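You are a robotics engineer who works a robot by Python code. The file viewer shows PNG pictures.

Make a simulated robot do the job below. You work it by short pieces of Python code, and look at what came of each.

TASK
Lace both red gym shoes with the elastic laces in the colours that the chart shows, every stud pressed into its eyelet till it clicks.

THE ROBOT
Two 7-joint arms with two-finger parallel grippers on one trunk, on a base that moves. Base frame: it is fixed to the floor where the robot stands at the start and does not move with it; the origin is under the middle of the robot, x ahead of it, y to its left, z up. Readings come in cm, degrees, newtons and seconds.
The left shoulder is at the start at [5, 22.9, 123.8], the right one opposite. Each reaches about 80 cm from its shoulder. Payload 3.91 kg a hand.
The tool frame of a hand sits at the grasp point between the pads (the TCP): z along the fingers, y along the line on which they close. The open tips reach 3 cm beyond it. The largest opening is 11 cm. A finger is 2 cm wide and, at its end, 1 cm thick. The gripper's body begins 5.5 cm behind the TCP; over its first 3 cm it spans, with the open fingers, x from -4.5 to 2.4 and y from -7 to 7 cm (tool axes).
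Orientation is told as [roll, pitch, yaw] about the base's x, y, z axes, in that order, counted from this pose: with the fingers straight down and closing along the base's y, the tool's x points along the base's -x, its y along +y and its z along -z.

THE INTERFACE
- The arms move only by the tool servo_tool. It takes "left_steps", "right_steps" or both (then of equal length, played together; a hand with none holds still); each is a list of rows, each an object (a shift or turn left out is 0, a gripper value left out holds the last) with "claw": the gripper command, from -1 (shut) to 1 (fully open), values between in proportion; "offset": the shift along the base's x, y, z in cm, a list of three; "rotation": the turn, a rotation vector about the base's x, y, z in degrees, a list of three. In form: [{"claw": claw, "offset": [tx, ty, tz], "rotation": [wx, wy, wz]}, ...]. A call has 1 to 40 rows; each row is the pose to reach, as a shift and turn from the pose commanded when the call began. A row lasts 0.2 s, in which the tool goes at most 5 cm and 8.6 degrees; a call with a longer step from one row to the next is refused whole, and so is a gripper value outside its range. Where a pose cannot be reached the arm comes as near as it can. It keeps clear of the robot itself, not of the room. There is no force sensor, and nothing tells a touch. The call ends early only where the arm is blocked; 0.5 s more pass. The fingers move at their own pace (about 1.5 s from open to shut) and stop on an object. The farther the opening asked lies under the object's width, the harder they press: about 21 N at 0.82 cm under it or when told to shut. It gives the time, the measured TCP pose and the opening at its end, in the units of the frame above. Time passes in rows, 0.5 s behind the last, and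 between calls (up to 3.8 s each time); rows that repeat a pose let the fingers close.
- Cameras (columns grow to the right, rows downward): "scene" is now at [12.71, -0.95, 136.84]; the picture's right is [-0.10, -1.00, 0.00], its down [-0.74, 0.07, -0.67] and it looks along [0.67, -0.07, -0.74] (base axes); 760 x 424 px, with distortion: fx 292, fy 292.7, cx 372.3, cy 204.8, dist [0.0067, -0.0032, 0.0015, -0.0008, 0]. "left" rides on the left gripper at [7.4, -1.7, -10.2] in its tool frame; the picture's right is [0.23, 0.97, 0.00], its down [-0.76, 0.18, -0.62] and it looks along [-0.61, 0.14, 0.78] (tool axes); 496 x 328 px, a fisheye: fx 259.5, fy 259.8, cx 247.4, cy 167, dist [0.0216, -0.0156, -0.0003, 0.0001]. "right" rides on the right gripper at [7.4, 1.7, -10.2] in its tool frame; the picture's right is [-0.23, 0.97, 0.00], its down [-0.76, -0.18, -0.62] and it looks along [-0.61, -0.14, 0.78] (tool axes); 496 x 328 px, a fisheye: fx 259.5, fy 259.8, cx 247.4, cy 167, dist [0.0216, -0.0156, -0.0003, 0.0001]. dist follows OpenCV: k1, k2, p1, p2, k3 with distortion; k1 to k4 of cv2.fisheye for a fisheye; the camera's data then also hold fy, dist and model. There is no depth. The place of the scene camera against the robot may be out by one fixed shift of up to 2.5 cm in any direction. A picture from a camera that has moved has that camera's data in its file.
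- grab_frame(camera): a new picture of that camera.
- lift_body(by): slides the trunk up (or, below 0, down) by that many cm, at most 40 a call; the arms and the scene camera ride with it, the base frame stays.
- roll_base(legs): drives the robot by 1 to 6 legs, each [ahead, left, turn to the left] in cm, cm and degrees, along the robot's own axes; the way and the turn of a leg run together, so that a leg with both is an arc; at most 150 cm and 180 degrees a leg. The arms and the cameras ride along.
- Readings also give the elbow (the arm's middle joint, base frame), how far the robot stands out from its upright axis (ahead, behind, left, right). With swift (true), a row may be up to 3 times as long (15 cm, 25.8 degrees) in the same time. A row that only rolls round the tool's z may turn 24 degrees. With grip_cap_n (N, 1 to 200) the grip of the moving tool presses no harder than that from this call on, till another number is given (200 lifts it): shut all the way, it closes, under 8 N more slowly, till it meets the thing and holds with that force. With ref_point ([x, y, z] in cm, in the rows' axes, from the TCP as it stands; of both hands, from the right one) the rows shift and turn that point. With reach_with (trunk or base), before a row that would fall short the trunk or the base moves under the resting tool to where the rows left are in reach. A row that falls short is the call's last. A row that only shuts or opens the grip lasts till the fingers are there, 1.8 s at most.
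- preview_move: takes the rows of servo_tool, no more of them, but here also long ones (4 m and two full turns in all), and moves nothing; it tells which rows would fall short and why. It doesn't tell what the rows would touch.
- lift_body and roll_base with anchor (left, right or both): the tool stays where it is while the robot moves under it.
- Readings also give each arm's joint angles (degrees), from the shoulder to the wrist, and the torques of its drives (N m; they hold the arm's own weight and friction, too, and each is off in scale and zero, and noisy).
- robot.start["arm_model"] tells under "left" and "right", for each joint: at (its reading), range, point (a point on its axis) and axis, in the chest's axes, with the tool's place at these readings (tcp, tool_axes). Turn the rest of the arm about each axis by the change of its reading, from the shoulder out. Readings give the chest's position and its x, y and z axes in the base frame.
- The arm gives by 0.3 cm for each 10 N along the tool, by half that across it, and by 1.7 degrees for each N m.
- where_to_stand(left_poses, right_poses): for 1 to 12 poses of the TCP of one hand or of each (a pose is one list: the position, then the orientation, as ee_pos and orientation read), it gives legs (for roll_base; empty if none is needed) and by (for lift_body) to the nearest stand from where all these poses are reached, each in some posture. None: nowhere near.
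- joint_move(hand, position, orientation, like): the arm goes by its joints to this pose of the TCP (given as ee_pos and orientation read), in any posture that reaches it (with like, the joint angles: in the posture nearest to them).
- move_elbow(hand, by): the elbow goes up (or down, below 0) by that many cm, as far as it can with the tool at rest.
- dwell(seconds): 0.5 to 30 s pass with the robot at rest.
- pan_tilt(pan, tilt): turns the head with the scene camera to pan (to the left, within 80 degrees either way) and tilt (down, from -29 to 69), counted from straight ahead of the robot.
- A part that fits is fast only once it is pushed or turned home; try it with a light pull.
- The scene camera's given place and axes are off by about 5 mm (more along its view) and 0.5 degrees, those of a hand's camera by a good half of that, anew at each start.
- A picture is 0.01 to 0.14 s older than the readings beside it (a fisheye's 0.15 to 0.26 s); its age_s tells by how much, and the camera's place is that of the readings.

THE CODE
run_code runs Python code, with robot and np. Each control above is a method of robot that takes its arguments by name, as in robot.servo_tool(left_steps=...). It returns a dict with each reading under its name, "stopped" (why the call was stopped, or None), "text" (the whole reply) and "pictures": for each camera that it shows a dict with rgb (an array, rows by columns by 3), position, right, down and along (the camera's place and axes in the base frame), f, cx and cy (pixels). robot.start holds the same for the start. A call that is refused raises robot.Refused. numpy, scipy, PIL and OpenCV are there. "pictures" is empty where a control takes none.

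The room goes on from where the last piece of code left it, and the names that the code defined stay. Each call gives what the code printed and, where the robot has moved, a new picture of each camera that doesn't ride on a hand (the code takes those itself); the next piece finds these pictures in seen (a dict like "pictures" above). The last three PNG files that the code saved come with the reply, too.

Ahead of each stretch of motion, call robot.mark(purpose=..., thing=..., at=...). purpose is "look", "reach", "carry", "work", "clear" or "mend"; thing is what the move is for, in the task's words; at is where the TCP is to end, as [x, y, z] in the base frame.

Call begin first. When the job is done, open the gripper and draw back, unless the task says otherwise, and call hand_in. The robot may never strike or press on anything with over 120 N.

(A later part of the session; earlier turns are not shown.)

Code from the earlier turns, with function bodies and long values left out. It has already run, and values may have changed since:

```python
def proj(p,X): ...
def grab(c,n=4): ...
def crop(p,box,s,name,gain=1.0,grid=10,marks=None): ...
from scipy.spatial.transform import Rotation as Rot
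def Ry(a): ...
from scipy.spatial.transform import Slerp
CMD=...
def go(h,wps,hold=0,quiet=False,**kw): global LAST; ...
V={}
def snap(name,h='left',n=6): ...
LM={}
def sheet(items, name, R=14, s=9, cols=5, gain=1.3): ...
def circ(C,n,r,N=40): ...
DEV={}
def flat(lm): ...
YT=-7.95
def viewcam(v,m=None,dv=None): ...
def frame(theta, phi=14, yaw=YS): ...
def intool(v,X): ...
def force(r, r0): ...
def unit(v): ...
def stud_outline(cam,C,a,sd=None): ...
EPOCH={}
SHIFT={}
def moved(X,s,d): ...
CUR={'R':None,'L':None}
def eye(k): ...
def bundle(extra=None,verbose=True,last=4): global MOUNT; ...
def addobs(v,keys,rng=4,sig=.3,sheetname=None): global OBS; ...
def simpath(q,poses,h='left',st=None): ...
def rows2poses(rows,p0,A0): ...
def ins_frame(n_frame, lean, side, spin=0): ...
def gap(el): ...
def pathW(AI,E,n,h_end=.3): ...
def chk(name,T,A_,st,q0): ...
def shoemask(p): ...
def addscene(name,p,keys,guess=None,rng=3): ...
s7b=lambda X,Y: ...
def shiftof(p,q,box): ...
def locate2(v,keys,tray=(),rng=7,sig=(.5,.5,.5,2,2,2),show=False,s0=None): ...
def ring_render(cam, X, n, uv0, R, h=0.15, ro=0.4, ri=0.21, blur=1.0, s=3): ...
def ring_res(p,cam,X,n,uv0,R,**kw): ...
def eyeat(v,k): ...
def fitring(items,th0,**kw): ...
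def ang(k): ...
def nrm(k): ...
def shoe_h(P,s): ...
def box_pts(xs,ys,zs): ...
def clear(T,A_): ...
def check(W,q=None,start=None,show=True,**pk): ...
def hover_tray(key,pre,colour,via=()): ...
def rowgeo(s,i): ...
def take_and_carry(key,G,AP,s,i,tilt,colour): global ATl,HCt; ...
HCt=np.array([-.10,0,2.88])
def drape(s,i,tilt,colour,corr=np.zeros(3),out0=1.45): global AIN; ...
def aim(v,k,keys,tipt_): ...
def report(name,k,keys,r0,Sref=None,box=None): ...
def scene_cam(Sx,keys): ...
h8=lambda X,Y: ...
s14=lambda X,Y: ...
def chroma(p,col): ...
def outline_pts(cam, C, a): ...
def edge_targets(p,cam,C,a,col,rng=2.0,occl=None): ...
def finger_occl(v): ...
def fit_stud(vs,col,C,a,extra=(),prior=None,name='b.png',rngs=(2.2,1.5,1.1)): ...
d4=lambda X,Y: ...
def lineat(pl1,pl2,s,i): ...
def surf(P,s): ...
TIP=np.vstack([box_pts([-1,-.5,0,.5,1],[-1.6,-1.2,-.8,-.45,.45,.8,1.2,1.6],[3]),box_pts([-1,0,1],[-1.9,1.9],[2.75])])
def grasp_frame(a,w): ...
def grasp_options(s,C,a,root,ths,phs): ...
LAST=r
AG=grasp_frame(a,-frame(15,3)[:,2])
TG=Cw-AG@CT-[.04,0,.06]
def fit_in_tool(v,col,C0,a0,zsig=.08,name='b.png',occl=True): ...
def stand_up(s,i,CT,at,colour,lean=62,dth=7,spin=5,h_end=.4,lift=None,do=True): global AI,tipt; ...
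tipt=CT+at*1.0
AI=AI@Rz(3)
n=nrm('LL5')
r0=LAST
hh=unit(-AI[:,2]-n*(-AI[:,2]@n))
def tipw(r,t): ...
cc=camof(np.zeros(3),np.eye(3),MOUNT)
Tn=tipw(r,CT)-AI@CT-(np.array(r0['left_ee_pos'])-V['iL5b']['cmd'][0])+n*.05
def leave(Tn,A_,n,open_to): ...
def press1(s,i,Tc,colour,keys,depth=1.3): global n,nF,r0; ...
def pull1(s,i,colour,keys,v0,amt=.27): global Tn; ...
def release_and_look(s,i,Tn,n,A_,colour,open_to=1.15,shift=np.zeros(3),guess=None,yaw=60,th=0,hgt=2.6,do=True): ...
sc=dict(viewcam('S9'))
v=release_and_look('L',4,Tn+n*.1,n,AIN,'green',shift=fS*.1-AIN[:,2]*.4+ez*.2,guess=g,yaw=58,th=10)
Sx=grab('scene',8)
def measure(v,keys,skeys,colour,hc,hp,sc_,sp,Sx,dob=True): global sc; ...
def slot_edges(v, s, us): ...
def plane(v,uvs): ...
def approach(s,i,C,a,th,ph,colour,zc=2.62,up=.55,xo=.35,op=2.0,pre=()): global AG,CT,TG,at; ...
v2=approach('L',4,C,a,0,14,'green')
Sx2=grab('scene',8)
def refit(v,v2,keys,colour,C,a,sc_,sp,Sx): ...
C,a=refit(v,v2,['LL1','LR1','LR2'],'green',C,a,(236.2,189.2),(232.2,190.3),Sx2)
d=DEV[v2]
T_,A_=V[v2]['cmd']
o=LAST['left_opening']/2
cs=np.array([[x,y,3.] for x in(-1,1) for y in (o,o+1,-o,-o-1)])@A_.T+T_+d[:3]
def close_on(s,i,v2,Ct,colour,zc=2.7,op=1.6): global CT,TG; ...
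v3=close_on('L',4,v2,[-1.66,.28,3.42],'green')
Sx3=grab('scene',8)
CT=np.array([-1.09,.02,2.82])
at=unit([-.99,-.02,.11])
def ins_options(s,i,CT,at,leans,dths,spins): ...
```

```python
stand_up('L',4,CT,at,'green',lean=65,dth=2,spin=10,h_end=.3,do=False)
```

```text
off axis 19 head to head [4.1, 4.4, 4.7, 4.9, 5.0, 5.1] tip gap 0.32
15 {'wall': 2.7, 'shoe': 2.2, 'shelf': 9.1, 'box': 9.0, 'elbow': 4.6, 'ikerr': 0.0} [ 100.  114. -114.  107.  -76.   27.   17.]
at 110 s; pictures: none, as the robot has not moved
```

```python
def look_ins(v,out,keys,box):
    global Sx,sc
    cam=viewcam(v);n=nrm(out)
    Tc=aim(v,out,keys,tipt);cam=viewcam(v)
    Sx=grab('scene',8);crop(Sx,box,22,'c.png',1.5,grid=5)
    crop(V[v],(190,60,310,175),8,'a.png',1.6,grid=10,marks=list(proj(cam,[eye(out[:2]+'%d'%j) for j in range(1,6)])))
    sheet([(V[v],'plan',proj(cc,CT)[0]+[0,4],stud_outline(cc,CT,at)+[proj(cam,circ(eye(out),n,.37,30))]),(V[v],'raw',proj(cc,CT)[0]+[0,4],[])],'b.png',R=20,s=14,cols=2,gain=1.9)
    return Tc
v4=stand_up('L',4,CT,at,'green',lean=65,dth=2,spin=10,h_end=.25)
Tc=look_ins(v4,'LL4',['LL1','LL2'],(208,180,250,212))
```

```text
off axis 19 head to head [4.1, 4.4, 4.6, 4.8, 5.0, 5.1] tip gap 0.32
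15 {'wall': 2.7, 'shoe': 2.1, 'shelf': 9.1, 'box': 9.0, 'elbow': 4.6, 'ikerr': 0.0} [ 100.  114. -114.  107.  -76.   27.   17.]
t 113.0 rows 17 stop None pos [66.21, 15.55, 91.84] err [-0.08 -0.06  0.04] [-0.14 -0.37  0.13] open 0.75 q [99.9, 114.0, -113.2, 107.1, -76.3, 27.0, 17.4] chest z 112.57
elbow gap 5.878659999999996
iL4 [-0.13 -0.09 -0.05 -0.01  0.   -0.04] res 0.3
LL4 eyelet in tool [-2.15 -0.01  3.08] tip above 0.13 sideways [ 0.05 -0.02  0.1 ]
at 113 s; pictures: scene, c.png, a.png, b.png
```

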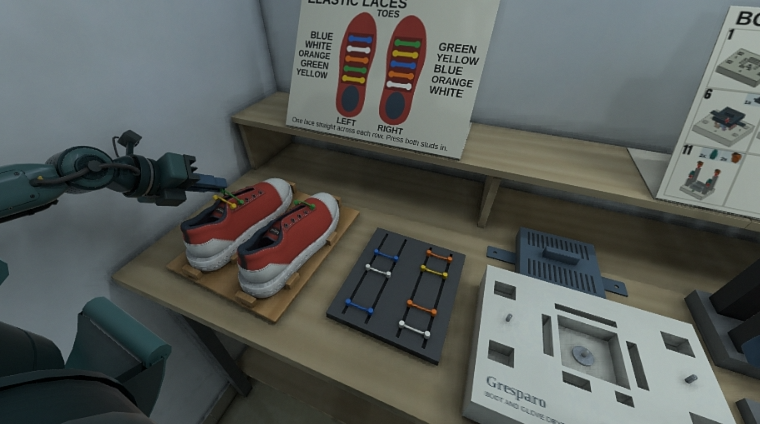

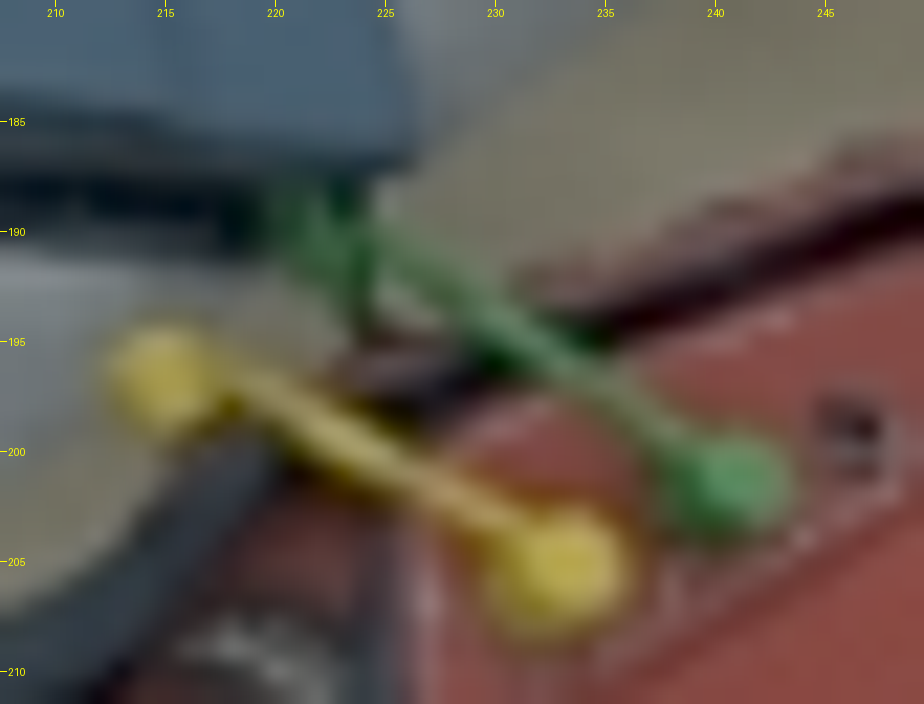

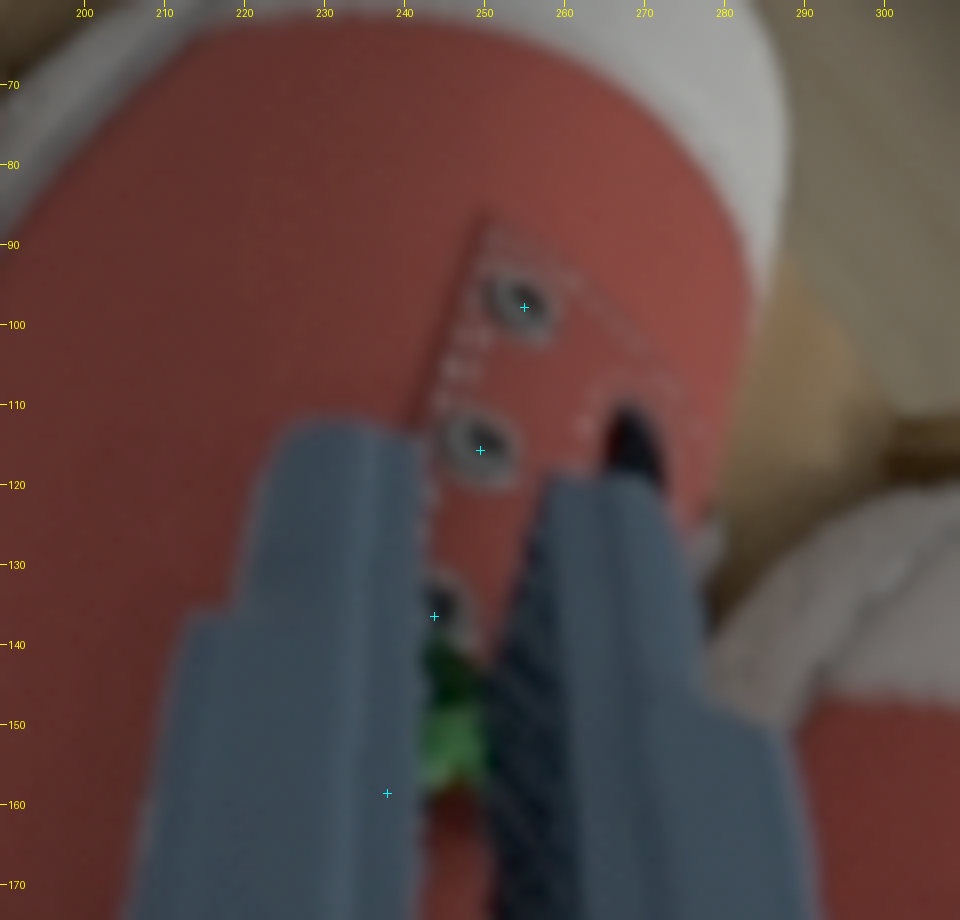

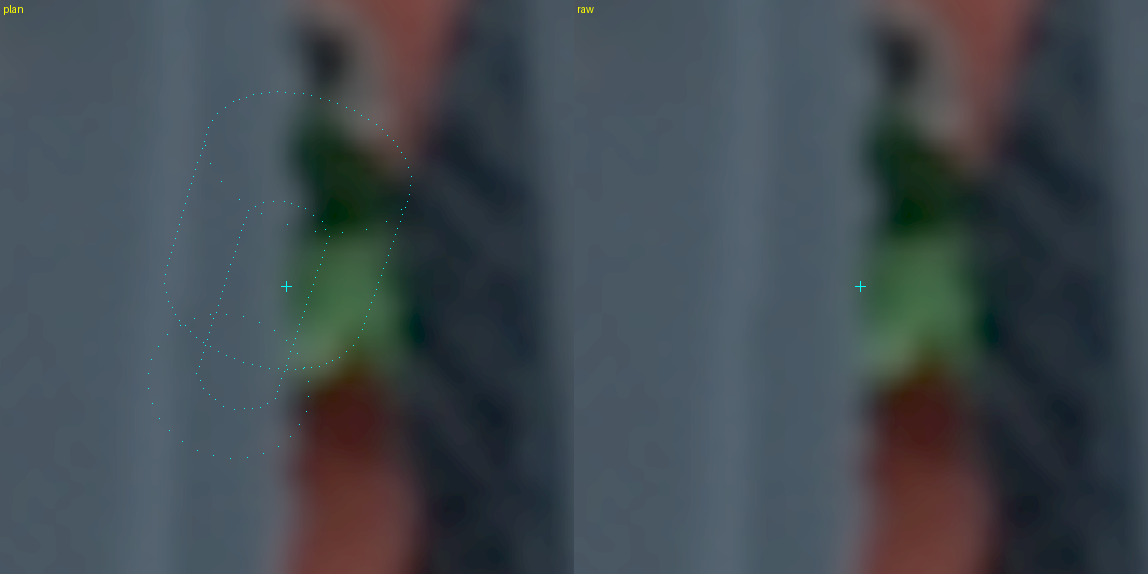

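```python
def press2(s,i,Tc,colour,keys,box,depth=1.35,heel=.25):
    global n,r0,hh
    med,out,sg,rid=rowgeo(s,i);n=nrm(out);r0=LAST;hh=unit(-AI[:,2]-n*(-AI[:,2]@n))
    robot.mark(purpose='work',thing=colour+' lace, second stud',at=(Tc-n*depth).tolist())
    r=go('left',[(Tc+n*.12,AI,None),(Tc-n*.15,AI,None),(Tc-n*.55+hh*heel*.25,AI,None),(Tc-n*(.55+depth)/2+hh*heel*.6,AI,None),(Tc-n*depth+hh*heel,AI,None)],hold=2)
    return show2('p'+out,out,keys,box)
def show2(v,out,keys,box):
    global Sx
    Et=report(v,out,keys,r0);print('travel',((tipw(LAST,tipt)-tipw(r0,tipt))@n).round(2))
    cam=viewcam(v);Sx=grab('scene',6);crop(Sx,box,22,'c.png',1.5,grid=5)
    crop(V[v],(190,60,310,175),8,'a.png',1.6,grid=10,marks=list(proj(cam,[eye(out[:2]+'%d'%j) for j in range(1,6)])))
    sheet([(V[v],'seated',proj(cc,CT)[0],stud_outline(cam,eye(out)+n*.47,-n)),(V[v],'raw',proj(cc,CT)[0],[])],'b.png',R=20,s=14,cols=2,gain=1.9)
    return Et
at=unit([-.99,.1,.13]);tipt=CT+at;tipt[2]+=.02
Tc=aim(v4,'LL4',['LL1','LL2'],tipt)
Et=press2('L',4,Tc,'green',['LL1','LL2'],(208,180,250,212))
```

```text
iL4 [-0.13 -0.09 -0.05 -0.01  0.   -0.04] res 0.3
LL4 eyelet in tool [-2.15 -0.01  3.08] tip above 0.11 sideways [ 0.03 -0.14  0.07]
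t 114.5 rows 7 stop None pos [65.94, 15.16, 91.33] err [0.22 0.34 0.65] [ 0.14 -1.58  0.63] open 0.75 q [99.4, 114.4, -114.1, 108.6, -79.0, 24.3, 19.6] chest z 112.38
pLL4 F axial 12.9 F [-3.32 -8.07 -9.48] open 0.75 eyelet in tool [-1.86  0.09  3.12] read err [0.22 0.34 0.65] dev [ 0.2   0.64  0.86 -0.01 -0.14  0.02]
travel -0.65
at 115 s; pictures: scene, c.png, a.png, b.png
```

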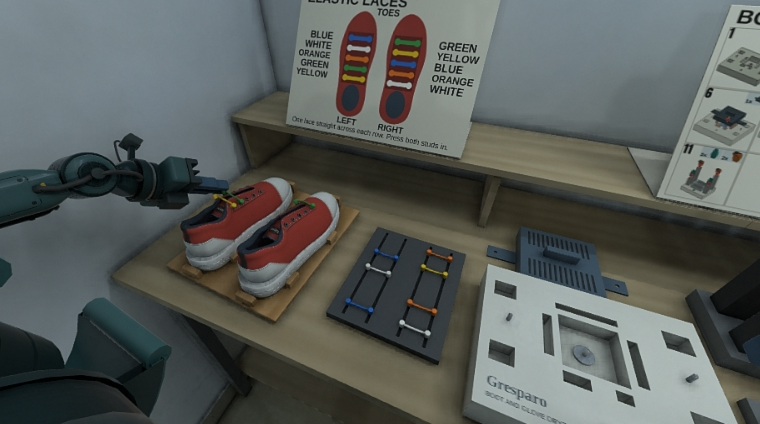

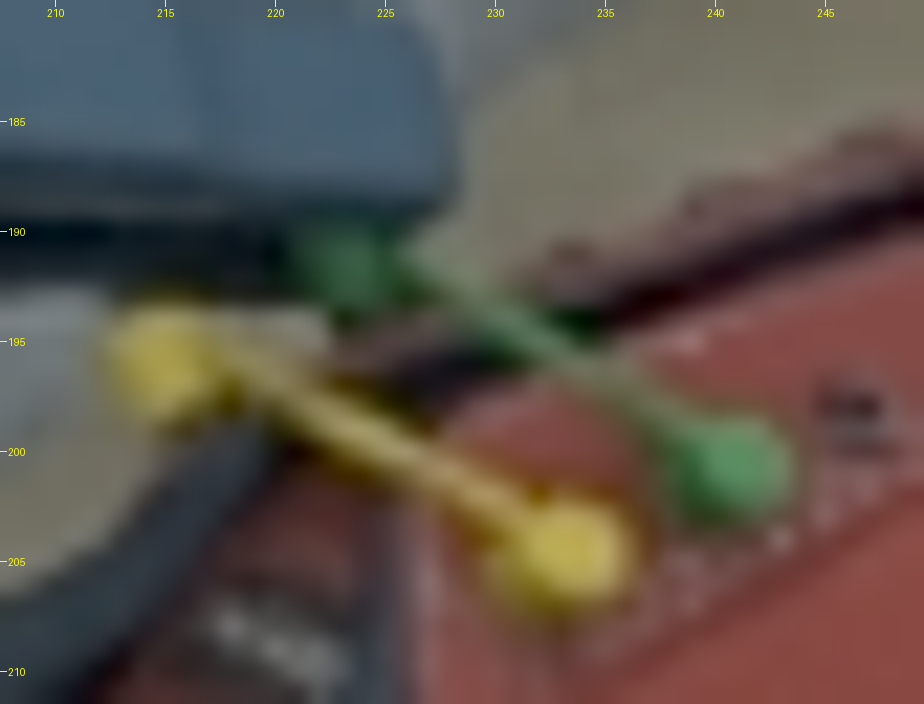

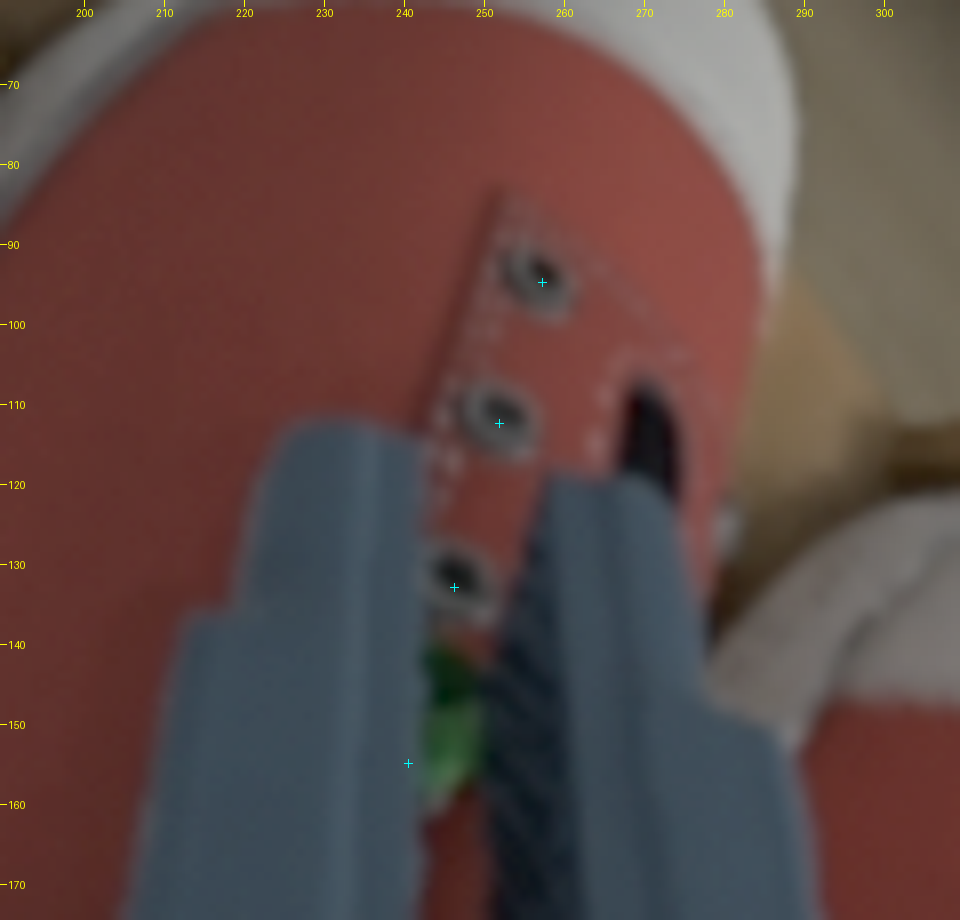

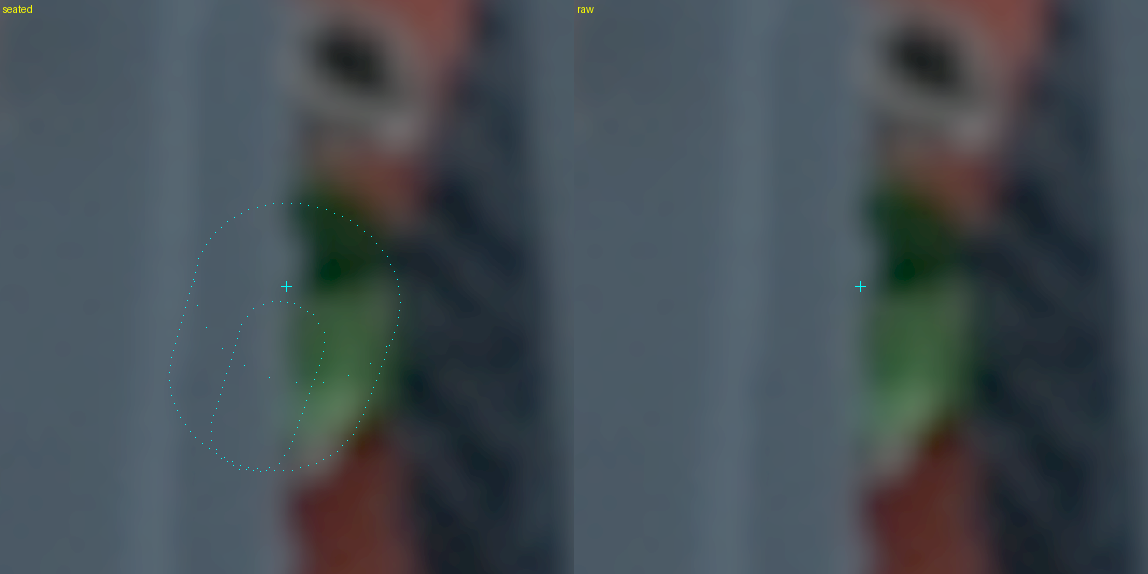

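```python
r=go('left',[(CMD['left'][0]-n*.5+hh*.1,AI,None,.1)],hold=2)
Et=show2('pLL4b','LL4',['LL1','LL2'],(208,180,250,212))
```

```text
t 115.4 rows 4 stop None pos [65.71, 15.1, 91.23] err [0.21 0.58 0.89] [ 0.27 -1.73  0.92] open 0.75 q [99.1, 114.8, -114.4, 109.0, -79.2, 23.4, 19.6] chest z 112.38
pLL4b F axial 16.1 F [ -5.48 -10.15 -11.35] open 0.75 eyelet in tool [-1.56  0.07  2.96] read err [0.21 0.58 0.89] dev [ 0.35  0.72  0.95 -0.02 -0.15  0.01]
travel -0.81
at 115 s; pictures: scene, c.png, a.png, b.png
```

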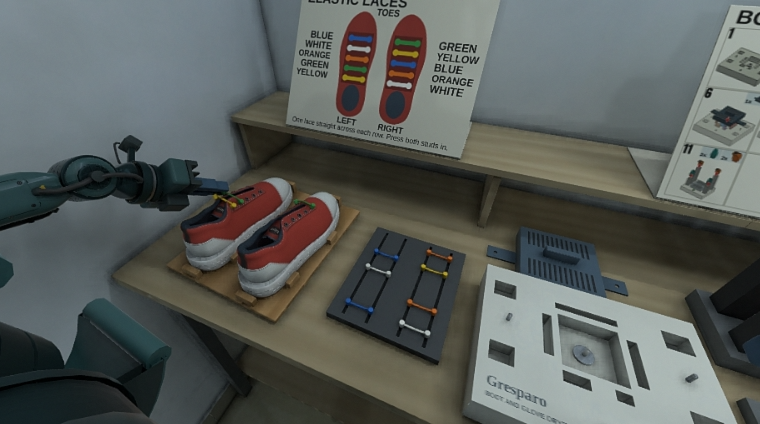

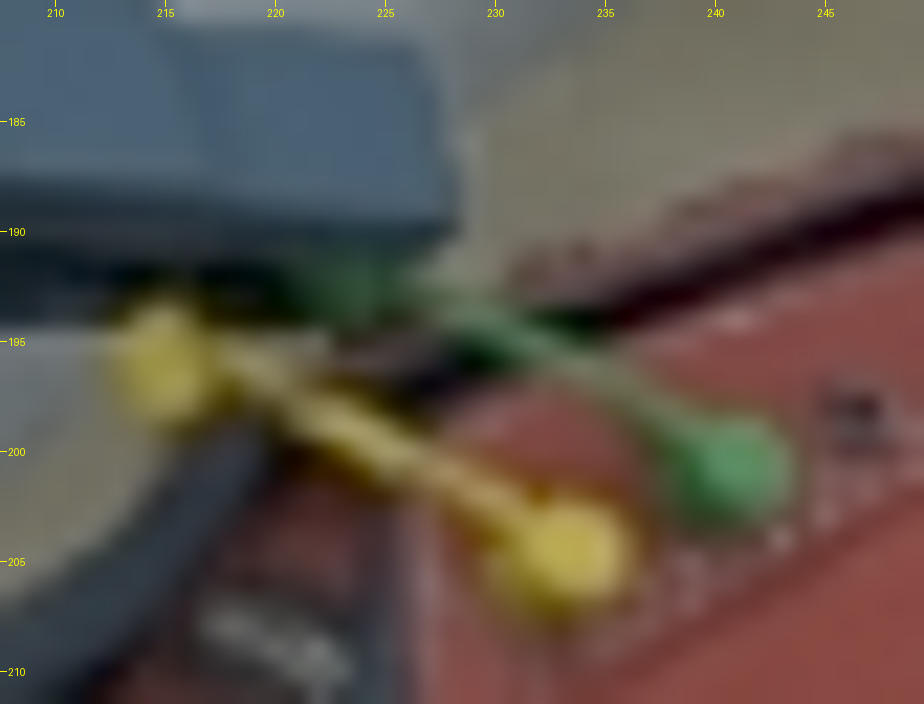

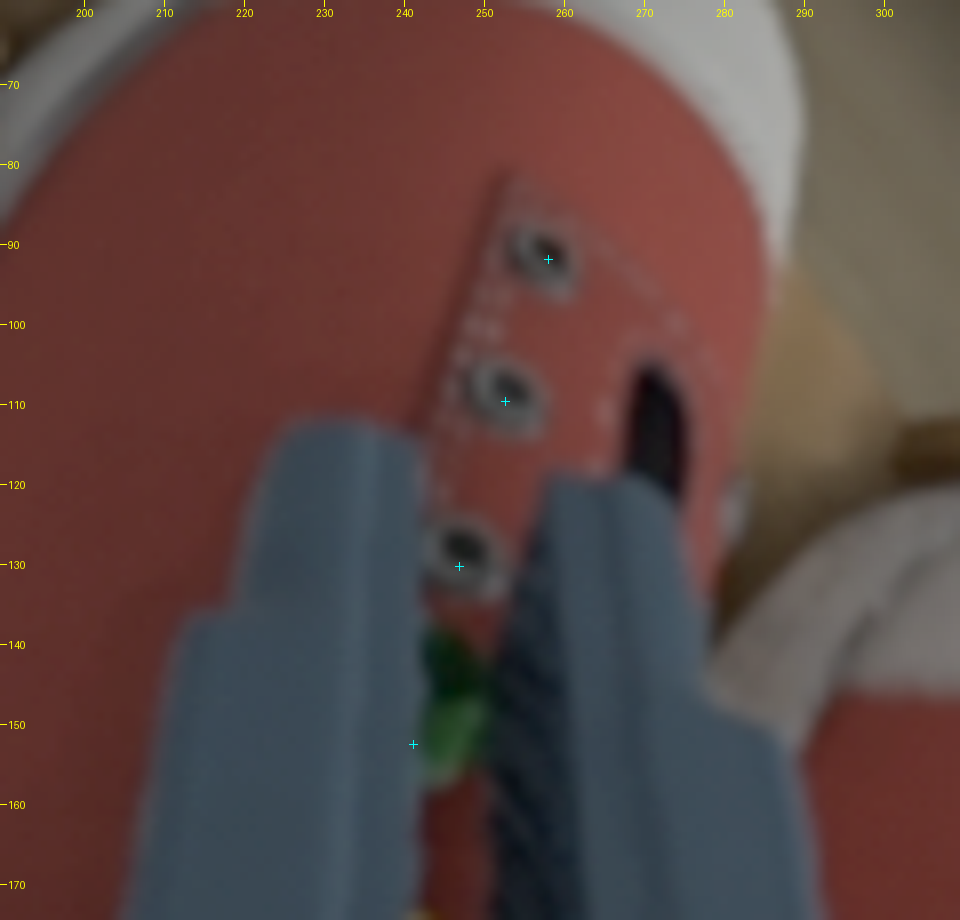

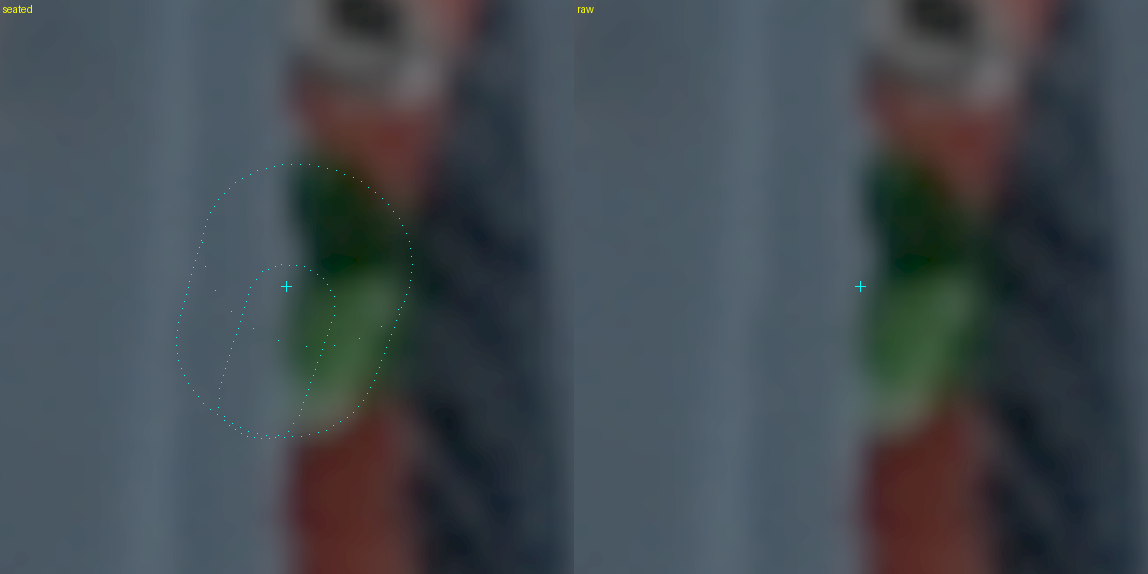

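```python
def pull2(s,i,colour,keys,box,v0,amt=.27):
    global Tn
    med,out,sg,rid=rowgeo(s,i)
    Tn=tipw(LAST,CT)-AI@CT-(np.array(r0['left_ee_pos'])-V[v0]['cmd'][0])+n*.05
    robot.mark(purpose='work',thing=colour+' lace, light pull',at=(Tn+n*amt).tolist())
    r=go('left',[(Tn,AI,None,.3),(Tn+n*amt,AI,None)],hold=2)
    return show2('u'+out,out,keys,box)
Et=pull2('L',4,'green',['LL1','LL2'],(208,180,250,212),v4)
```

```text
t 116.6 rows 5 stop None pos [66.21, 15.37, 91.39] err [ 0.25 -0.02 -0.08] [-0.01 -0.27  0.05] open 0.75 q [99.5, 113.8, -113.4, 107.5, -77.0, 26.5, 18.1] chest z 112.37
uLL4 F axial -2.8 F [-0.96 -0.09  4.08] open 0.75 eyelet in tool [-1.52  0.09  3.09] read err [ 0.25 -0.02 -0.08] dev [-0.23 -0.11 -0.13 -0.02 -0.02 -0.06]
travel -0.45
at 117 s; pictures: scene, c.png, a.png, b.png
```

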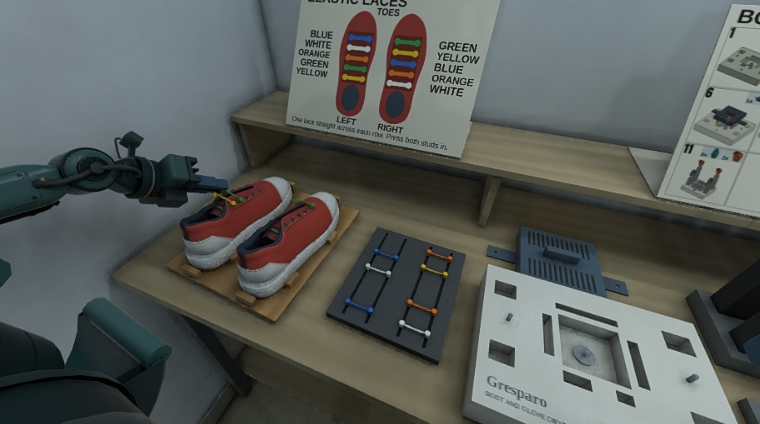

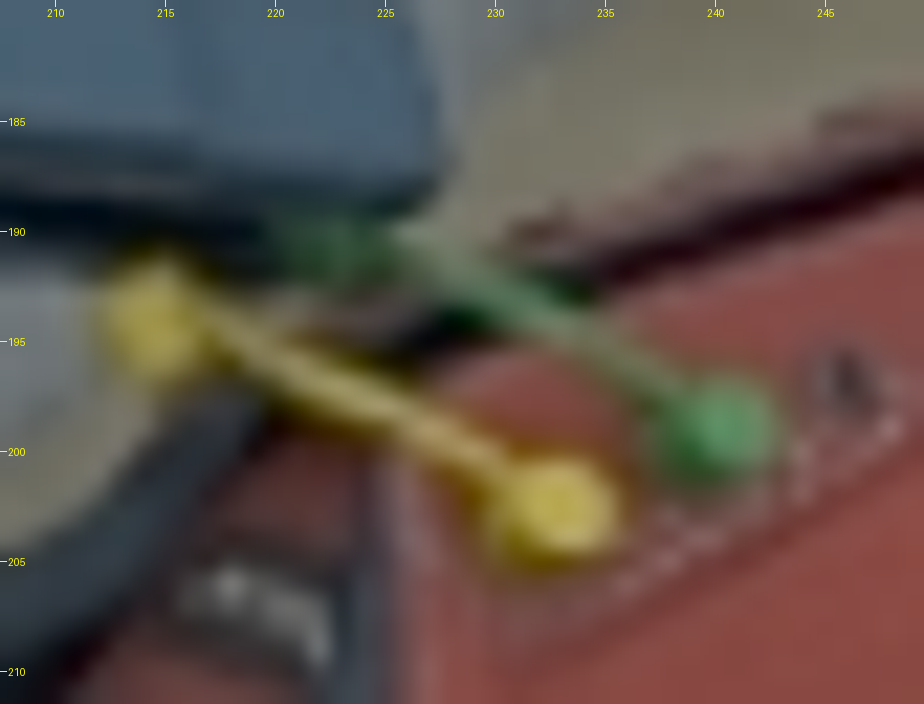

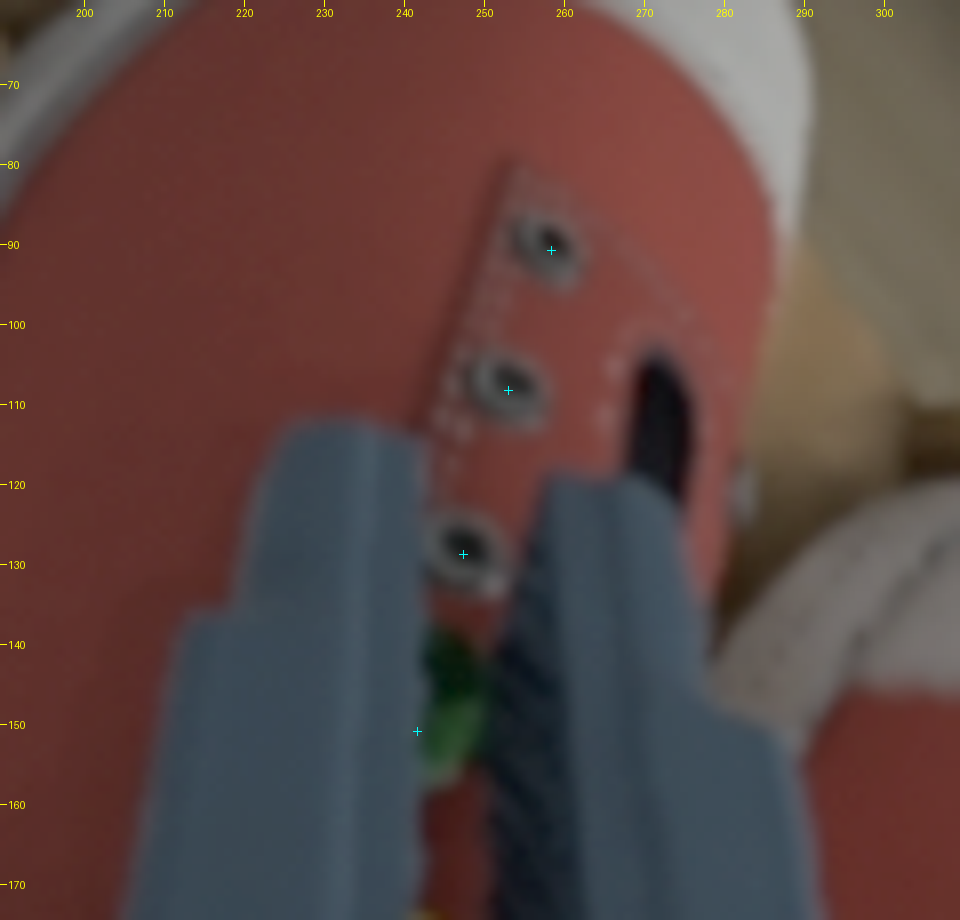

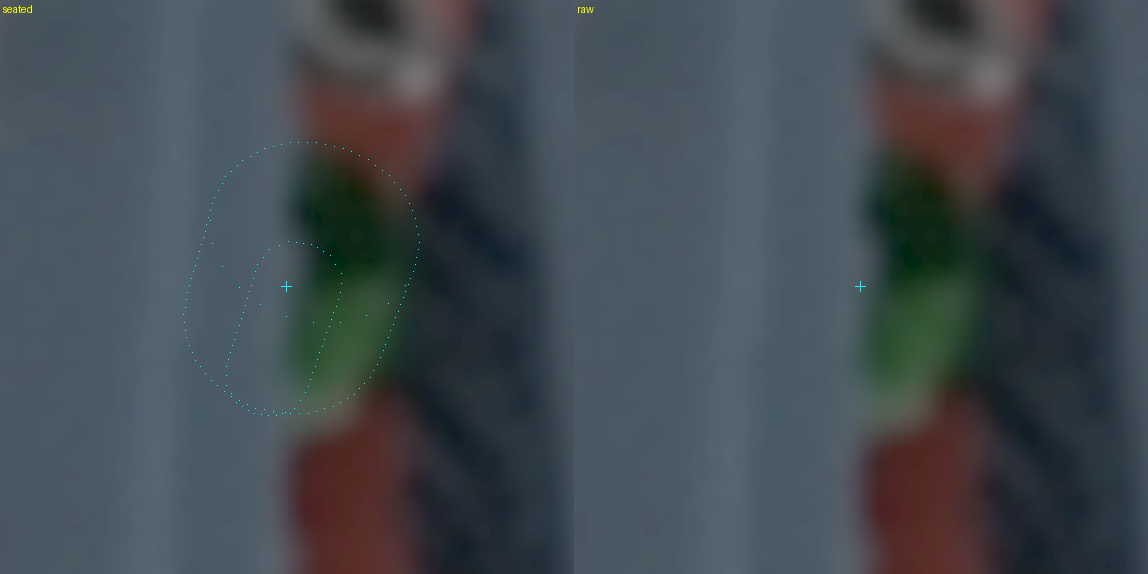

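```python
def leave_to_tray(key,pre,colour,prev_colour,mid,t=.48,open_to=1.4):
    A_=frame(pre,0,YT);sl=Slerp([0,1],Rot.from_matrix([AI,A_]))
    via=[(Tn+n*1.8,AI,open_to,.5),(np.array(mid,float),sl(t).as_matrix(),2.4)]
    robot.mark(purpose='clear',thing=prev_colour+' lace',at=(Tn+n*1.8).tolist())
    go('left',[(Tn,AI,None),(Tn,AI,open_to)],quiet=True)
    return hover_tray(key,pre,colour,via=via)
def pre_tray(key,pre,mid,t=.48):
    A_=frame(pre,0,YT);sl=Slerp([0,1],Rot.from_matrix([AI,A_]));G=LM[key]-[0,0,.52]-A_@[0,0,3]
    return check([(Tn+n*1.8,AI,1.4,.5),(np.array(mid,float),sl(t).as_matrix(),2.4),(G+[0,0,7],A_,2.4),(G+[0,0,2.2],A_,2.2,.7)])
print(LM['B4R']);pre_tray('B4R',10,[64,1,97])
G,AP=leave_to_tray('B4R',10,'orange','green',[64,1,97]);print(G)
Sx=grab('scene',6);crop(Sx,(195,170,275,230),12,'c.png',1.2,grid=10)
```

```text
[ 58.35 -31.83  80.31]
21 {'wall': 2.0, 'shoe': 3.3, 'shelf': 21.5, 'box': 9.0, 'elbow': 4.6, 'ikerr': 0.0} [  92.   32. -110.  110.  -93.   62.   -9.]
21 {'wall': 2.0, 'shoe': 3.3, 'shelf': 21.5, 'box': 9.0, 'elbow': 4.6, 'ikerr': 0.0} [  92.   32. -110.  110.  -93.   62.   -9.]
t 122.3 rows 23 stop None pos [58.51, -31.35, 84.85] err [ 0.09 -0.03 -0.1 ] [-0.06  0.31  0.2 ] open 2.14 q [93.6, 32.0, -110.9, 109.6, -91.5, 61.2, -9.4] chest z 112.57
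elbow [56.62, 0.32, 113.26]
hB4R [ 0.12 -0.04  0.08 -0.27  0.06 -0.1 ] res 1.4
['B1L', 'B1R', 'B2L', 'B2R', 'B4R'] stud in tool [-0.35  0.12  4.73] wanted [0.09 0.   2.49]
[ 58.31 -31.26  82.67]
at 122 s; pictures: scene, a.png, c.png
```

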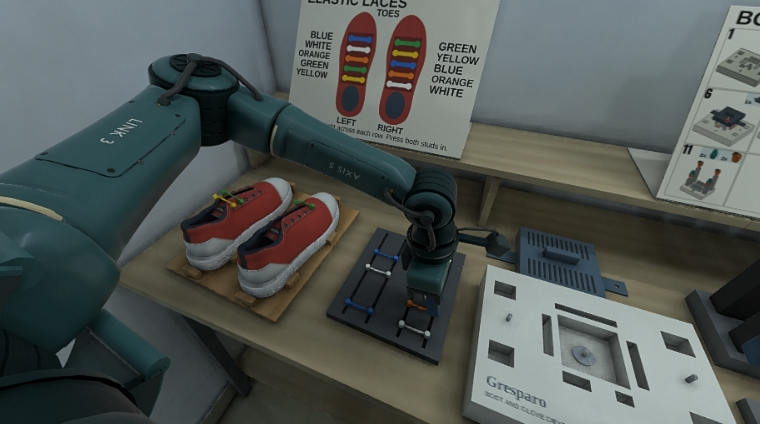

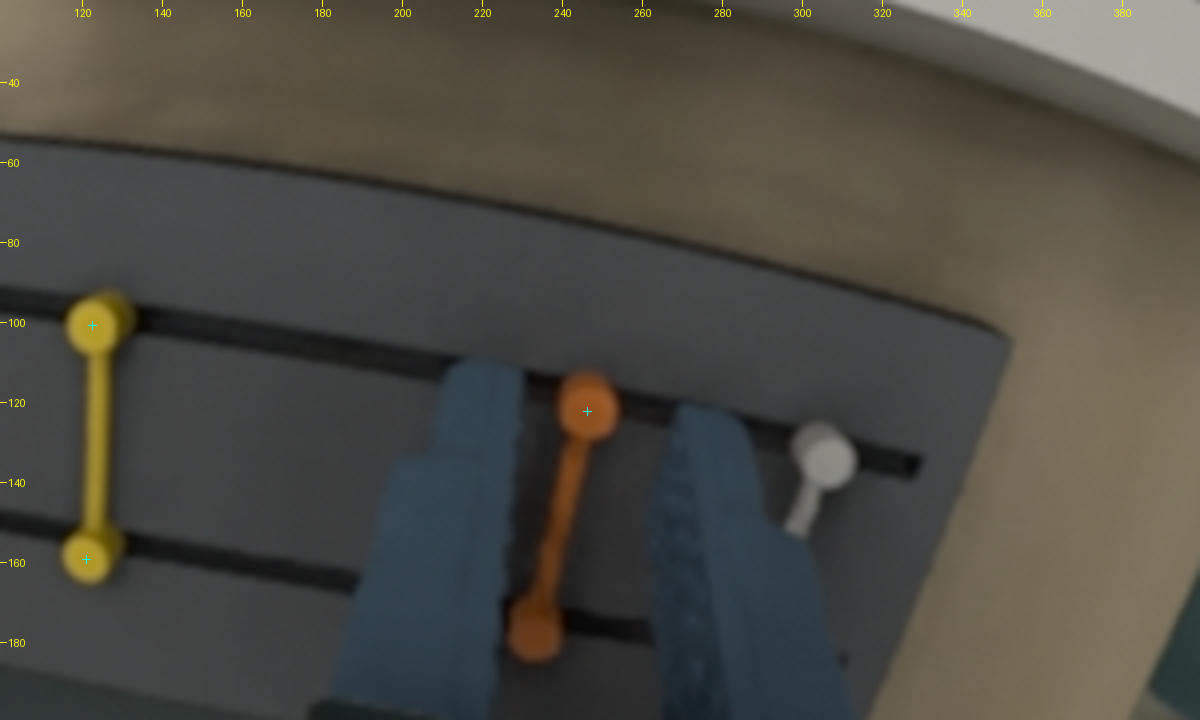

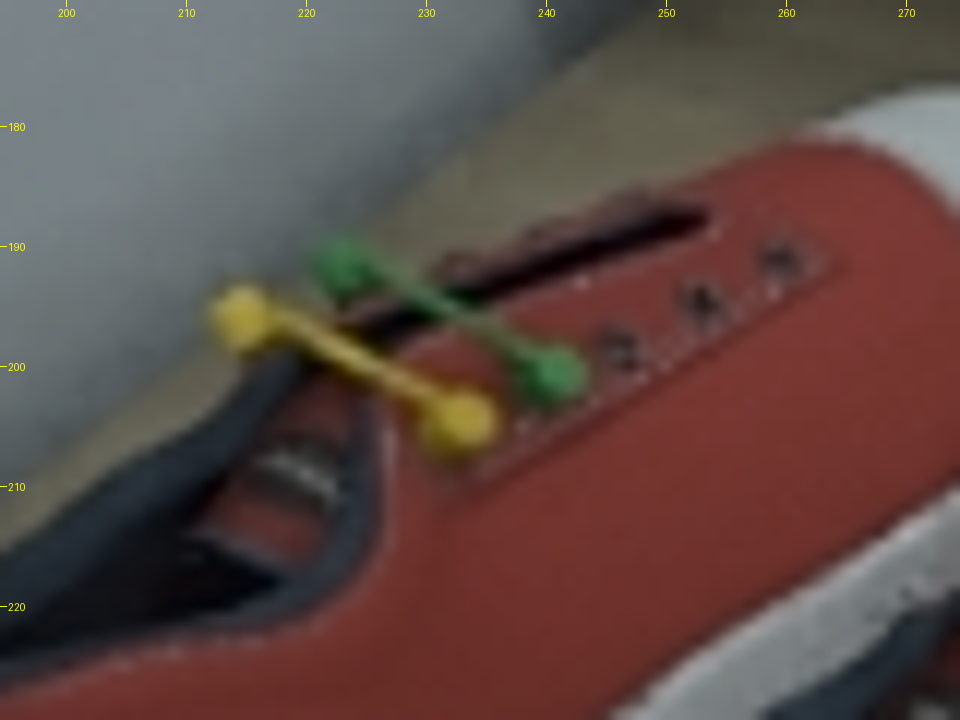

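```python
def show_carry(v,s):
    global Sx
    cam=viewcam(v)
    crop(V[v],(140,10,380,190),5,'a.png',1.4,grid=20,marks=list(proj(cam,[eye(s+c_+'%d'%j) for j in range(1,6) for c_ in'LR']))+list(proj(cc,[HCt-ATl*.4])))
    Sx=grab('scene',6);crop(Sx,(195,150,285,230) if s=='L' else (235,160,335,250),10,'c.png',1.2,grid=10)
v=take_and_carry('B4R',G,AP,'L',3,42,'orange');show_carry(v,'L')
```

```text
t 123.8 rows 4 stop None pos [58.45, -31.17, 82.69] err [0.14 0.09 0.02] [-0.06  0.31  0.2 ] open 0.72 q [91.1, 31.6, -112.2, 108.6, -94.2, 59.3, -9.1] chest z 112.57
18 {'wall': 14.9, 'shoe': 9.6, 'shelf': 15.2, 'box': 8.3, 'elbow': 6.7, 'ikerr': 0.0} [ 115.   77. -119.  102. -110.   96.  -92.]
t 128.0 rows 20 stop None pos [68.65, 11.8, 96.25] err [0.07 0.21 0.19] [-0.07 -0.06  0.2 ] open 0.72 q [112.0, 76.7, -114.8, 101.1, -110.6, 97.5, -92.3] chest z 112.65
elbow [41.2, 18.69, 115.29]
at 129 s; pictures: scene, a.png, c.png
```

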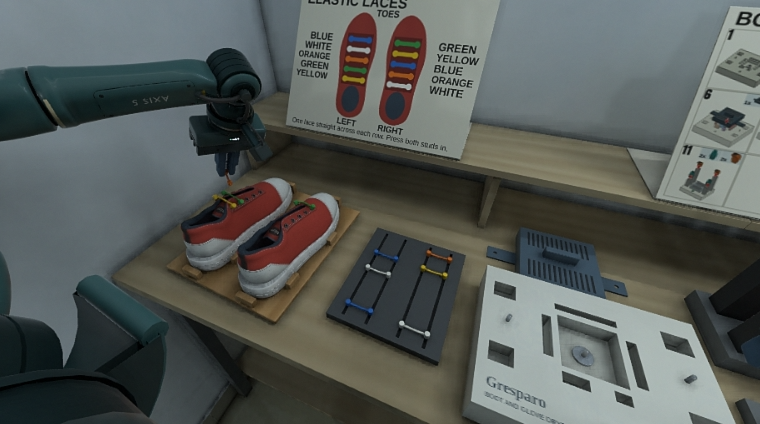

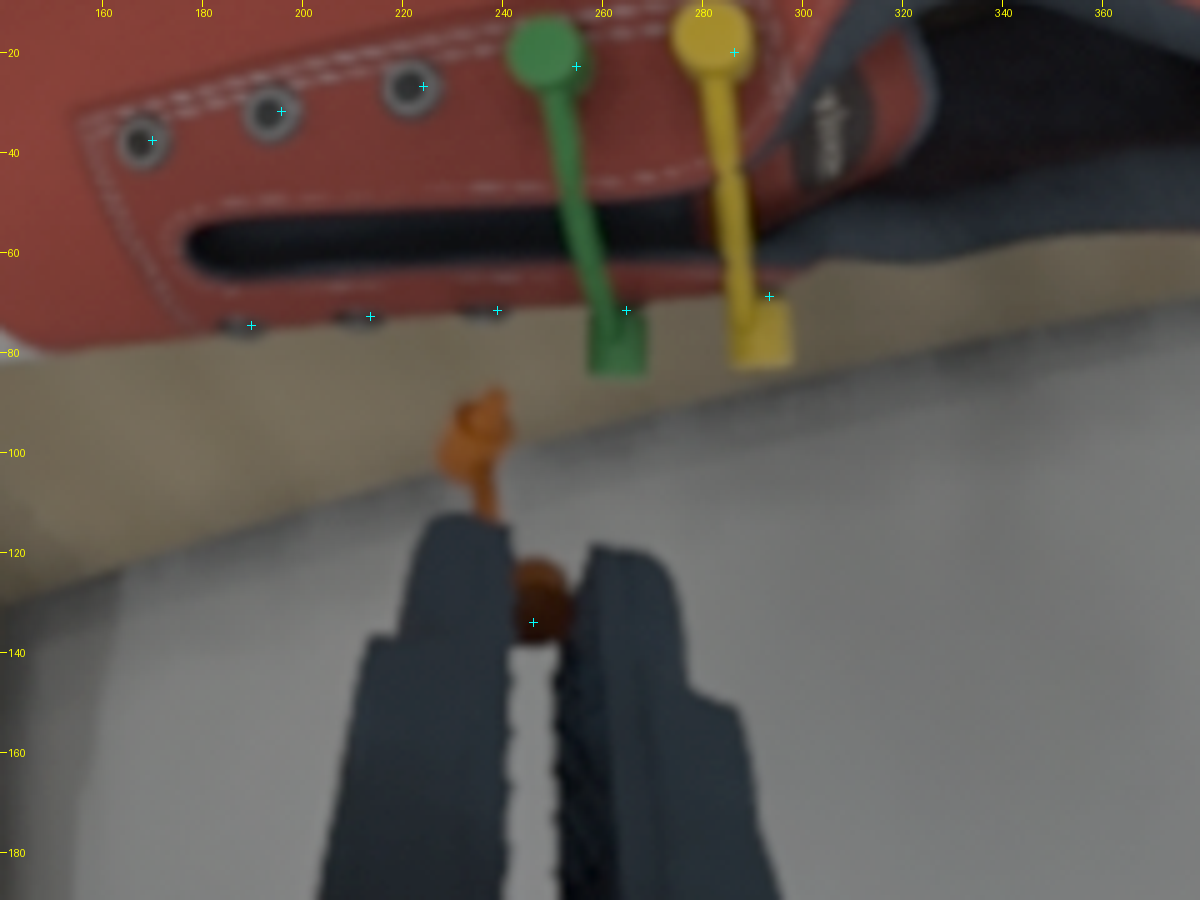

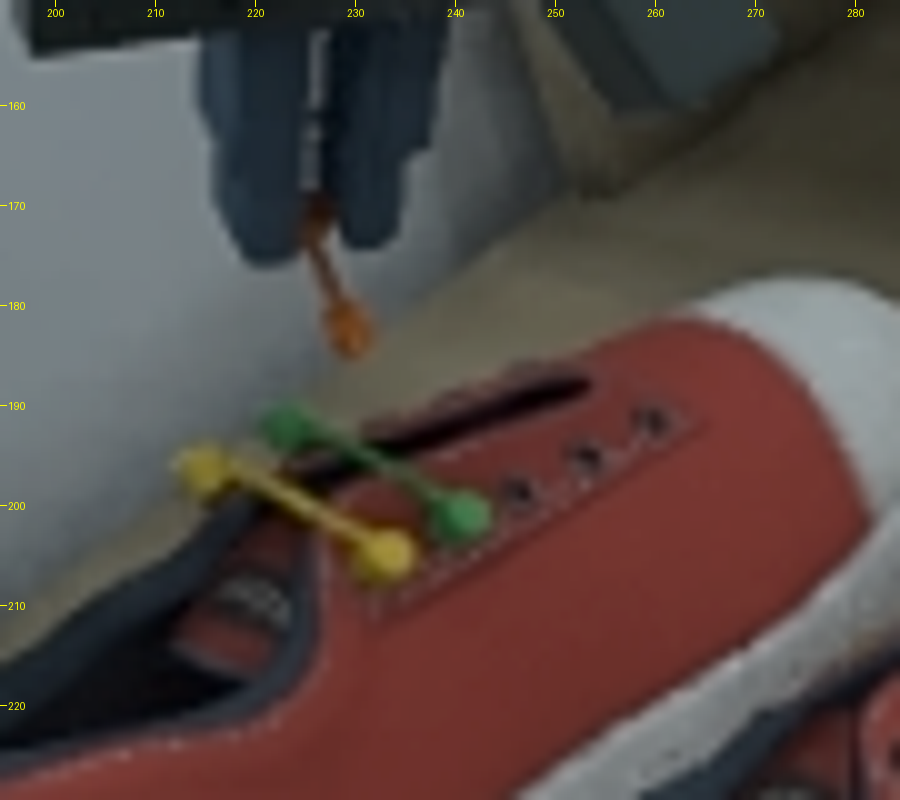

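```python
def new_epoch(s,v,keys):
    e=s+str(len(SHIFT)+1);SHIFT[e]=SHIFT[CUR[s]].copy() if CUR[s] else np.zeros(6);CUR[s]=e;EPOCH[v]=dict(CUR)
    addobs(v,keys,rng=5);DEV[v]=np.r_[np.array(V[v]['ee'][0])-V[v]['cmd'][0],0,0,0]*.5;bundle(flat,last=1,verbose=False);print(e,SHIFT[e],DEV[v])
def show_drape(v,s,i,keys):
    global Sx
    med,out,sg,rid=rowgeo(s,i);Tc=aim(v,med,keys,HCt+ATl);cam=viewcam(v)
    crop(V[v],(120,50,360,200),5,'a.png',1.5,grid=20,marks=list(proj(cam,[eye(med[:2]+'%d'%j) for j in range(1,6)]))+list(proj(cc,[HCt-ATl*.4])))
    Sx=grab('scene',6);crop(Sx,(195,160,285,230) if s=='L' else (235,160,335,250),10,'c.png',1.2,grid=10)
    return Tc
HCt=HCt+[.13,0,0]
new_epoch('L',v,['LR1','LR2','LR3'])
v=drape('L',3,42,'orange')
Tc=show_drape(v,'L',3,['LR1','LR2'])
```

```text
L6 [ 0.02  0.02 -0.01  0.04  0.01  0.04] [-0.   -0.    0.04 -0.   -0.01 -0.  ]
12 {'wall': 14.8, 'shoe': 5.3, 'shelf': 14.1, 'box': 9.0, 'elbow': 6.7, 'ikerr': 0.0} [ 100.   60. -119.   97. -113.  104.  -54.]
t 131.4 rows 14 stop None pos [68.62, 6.72, 90.64] err [-0.01  0.03  0.09] [-0.14  0.16  0.29] open 0.72 q [100.8, 59.2, -119.8, 96.7, -112.7, 104.0, -54.6] chest z 112.79
eL3 [-0.01 -0.12  0.1  -0.    0.01 -0.02] res 1.0
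LR3 eyelet in tool [-0.13 -0.01  4.46] tip above 0.61 sideways [ 0.   -0.01  0.  ]
at 132 s; pictures: scene, a.png, c.png
```

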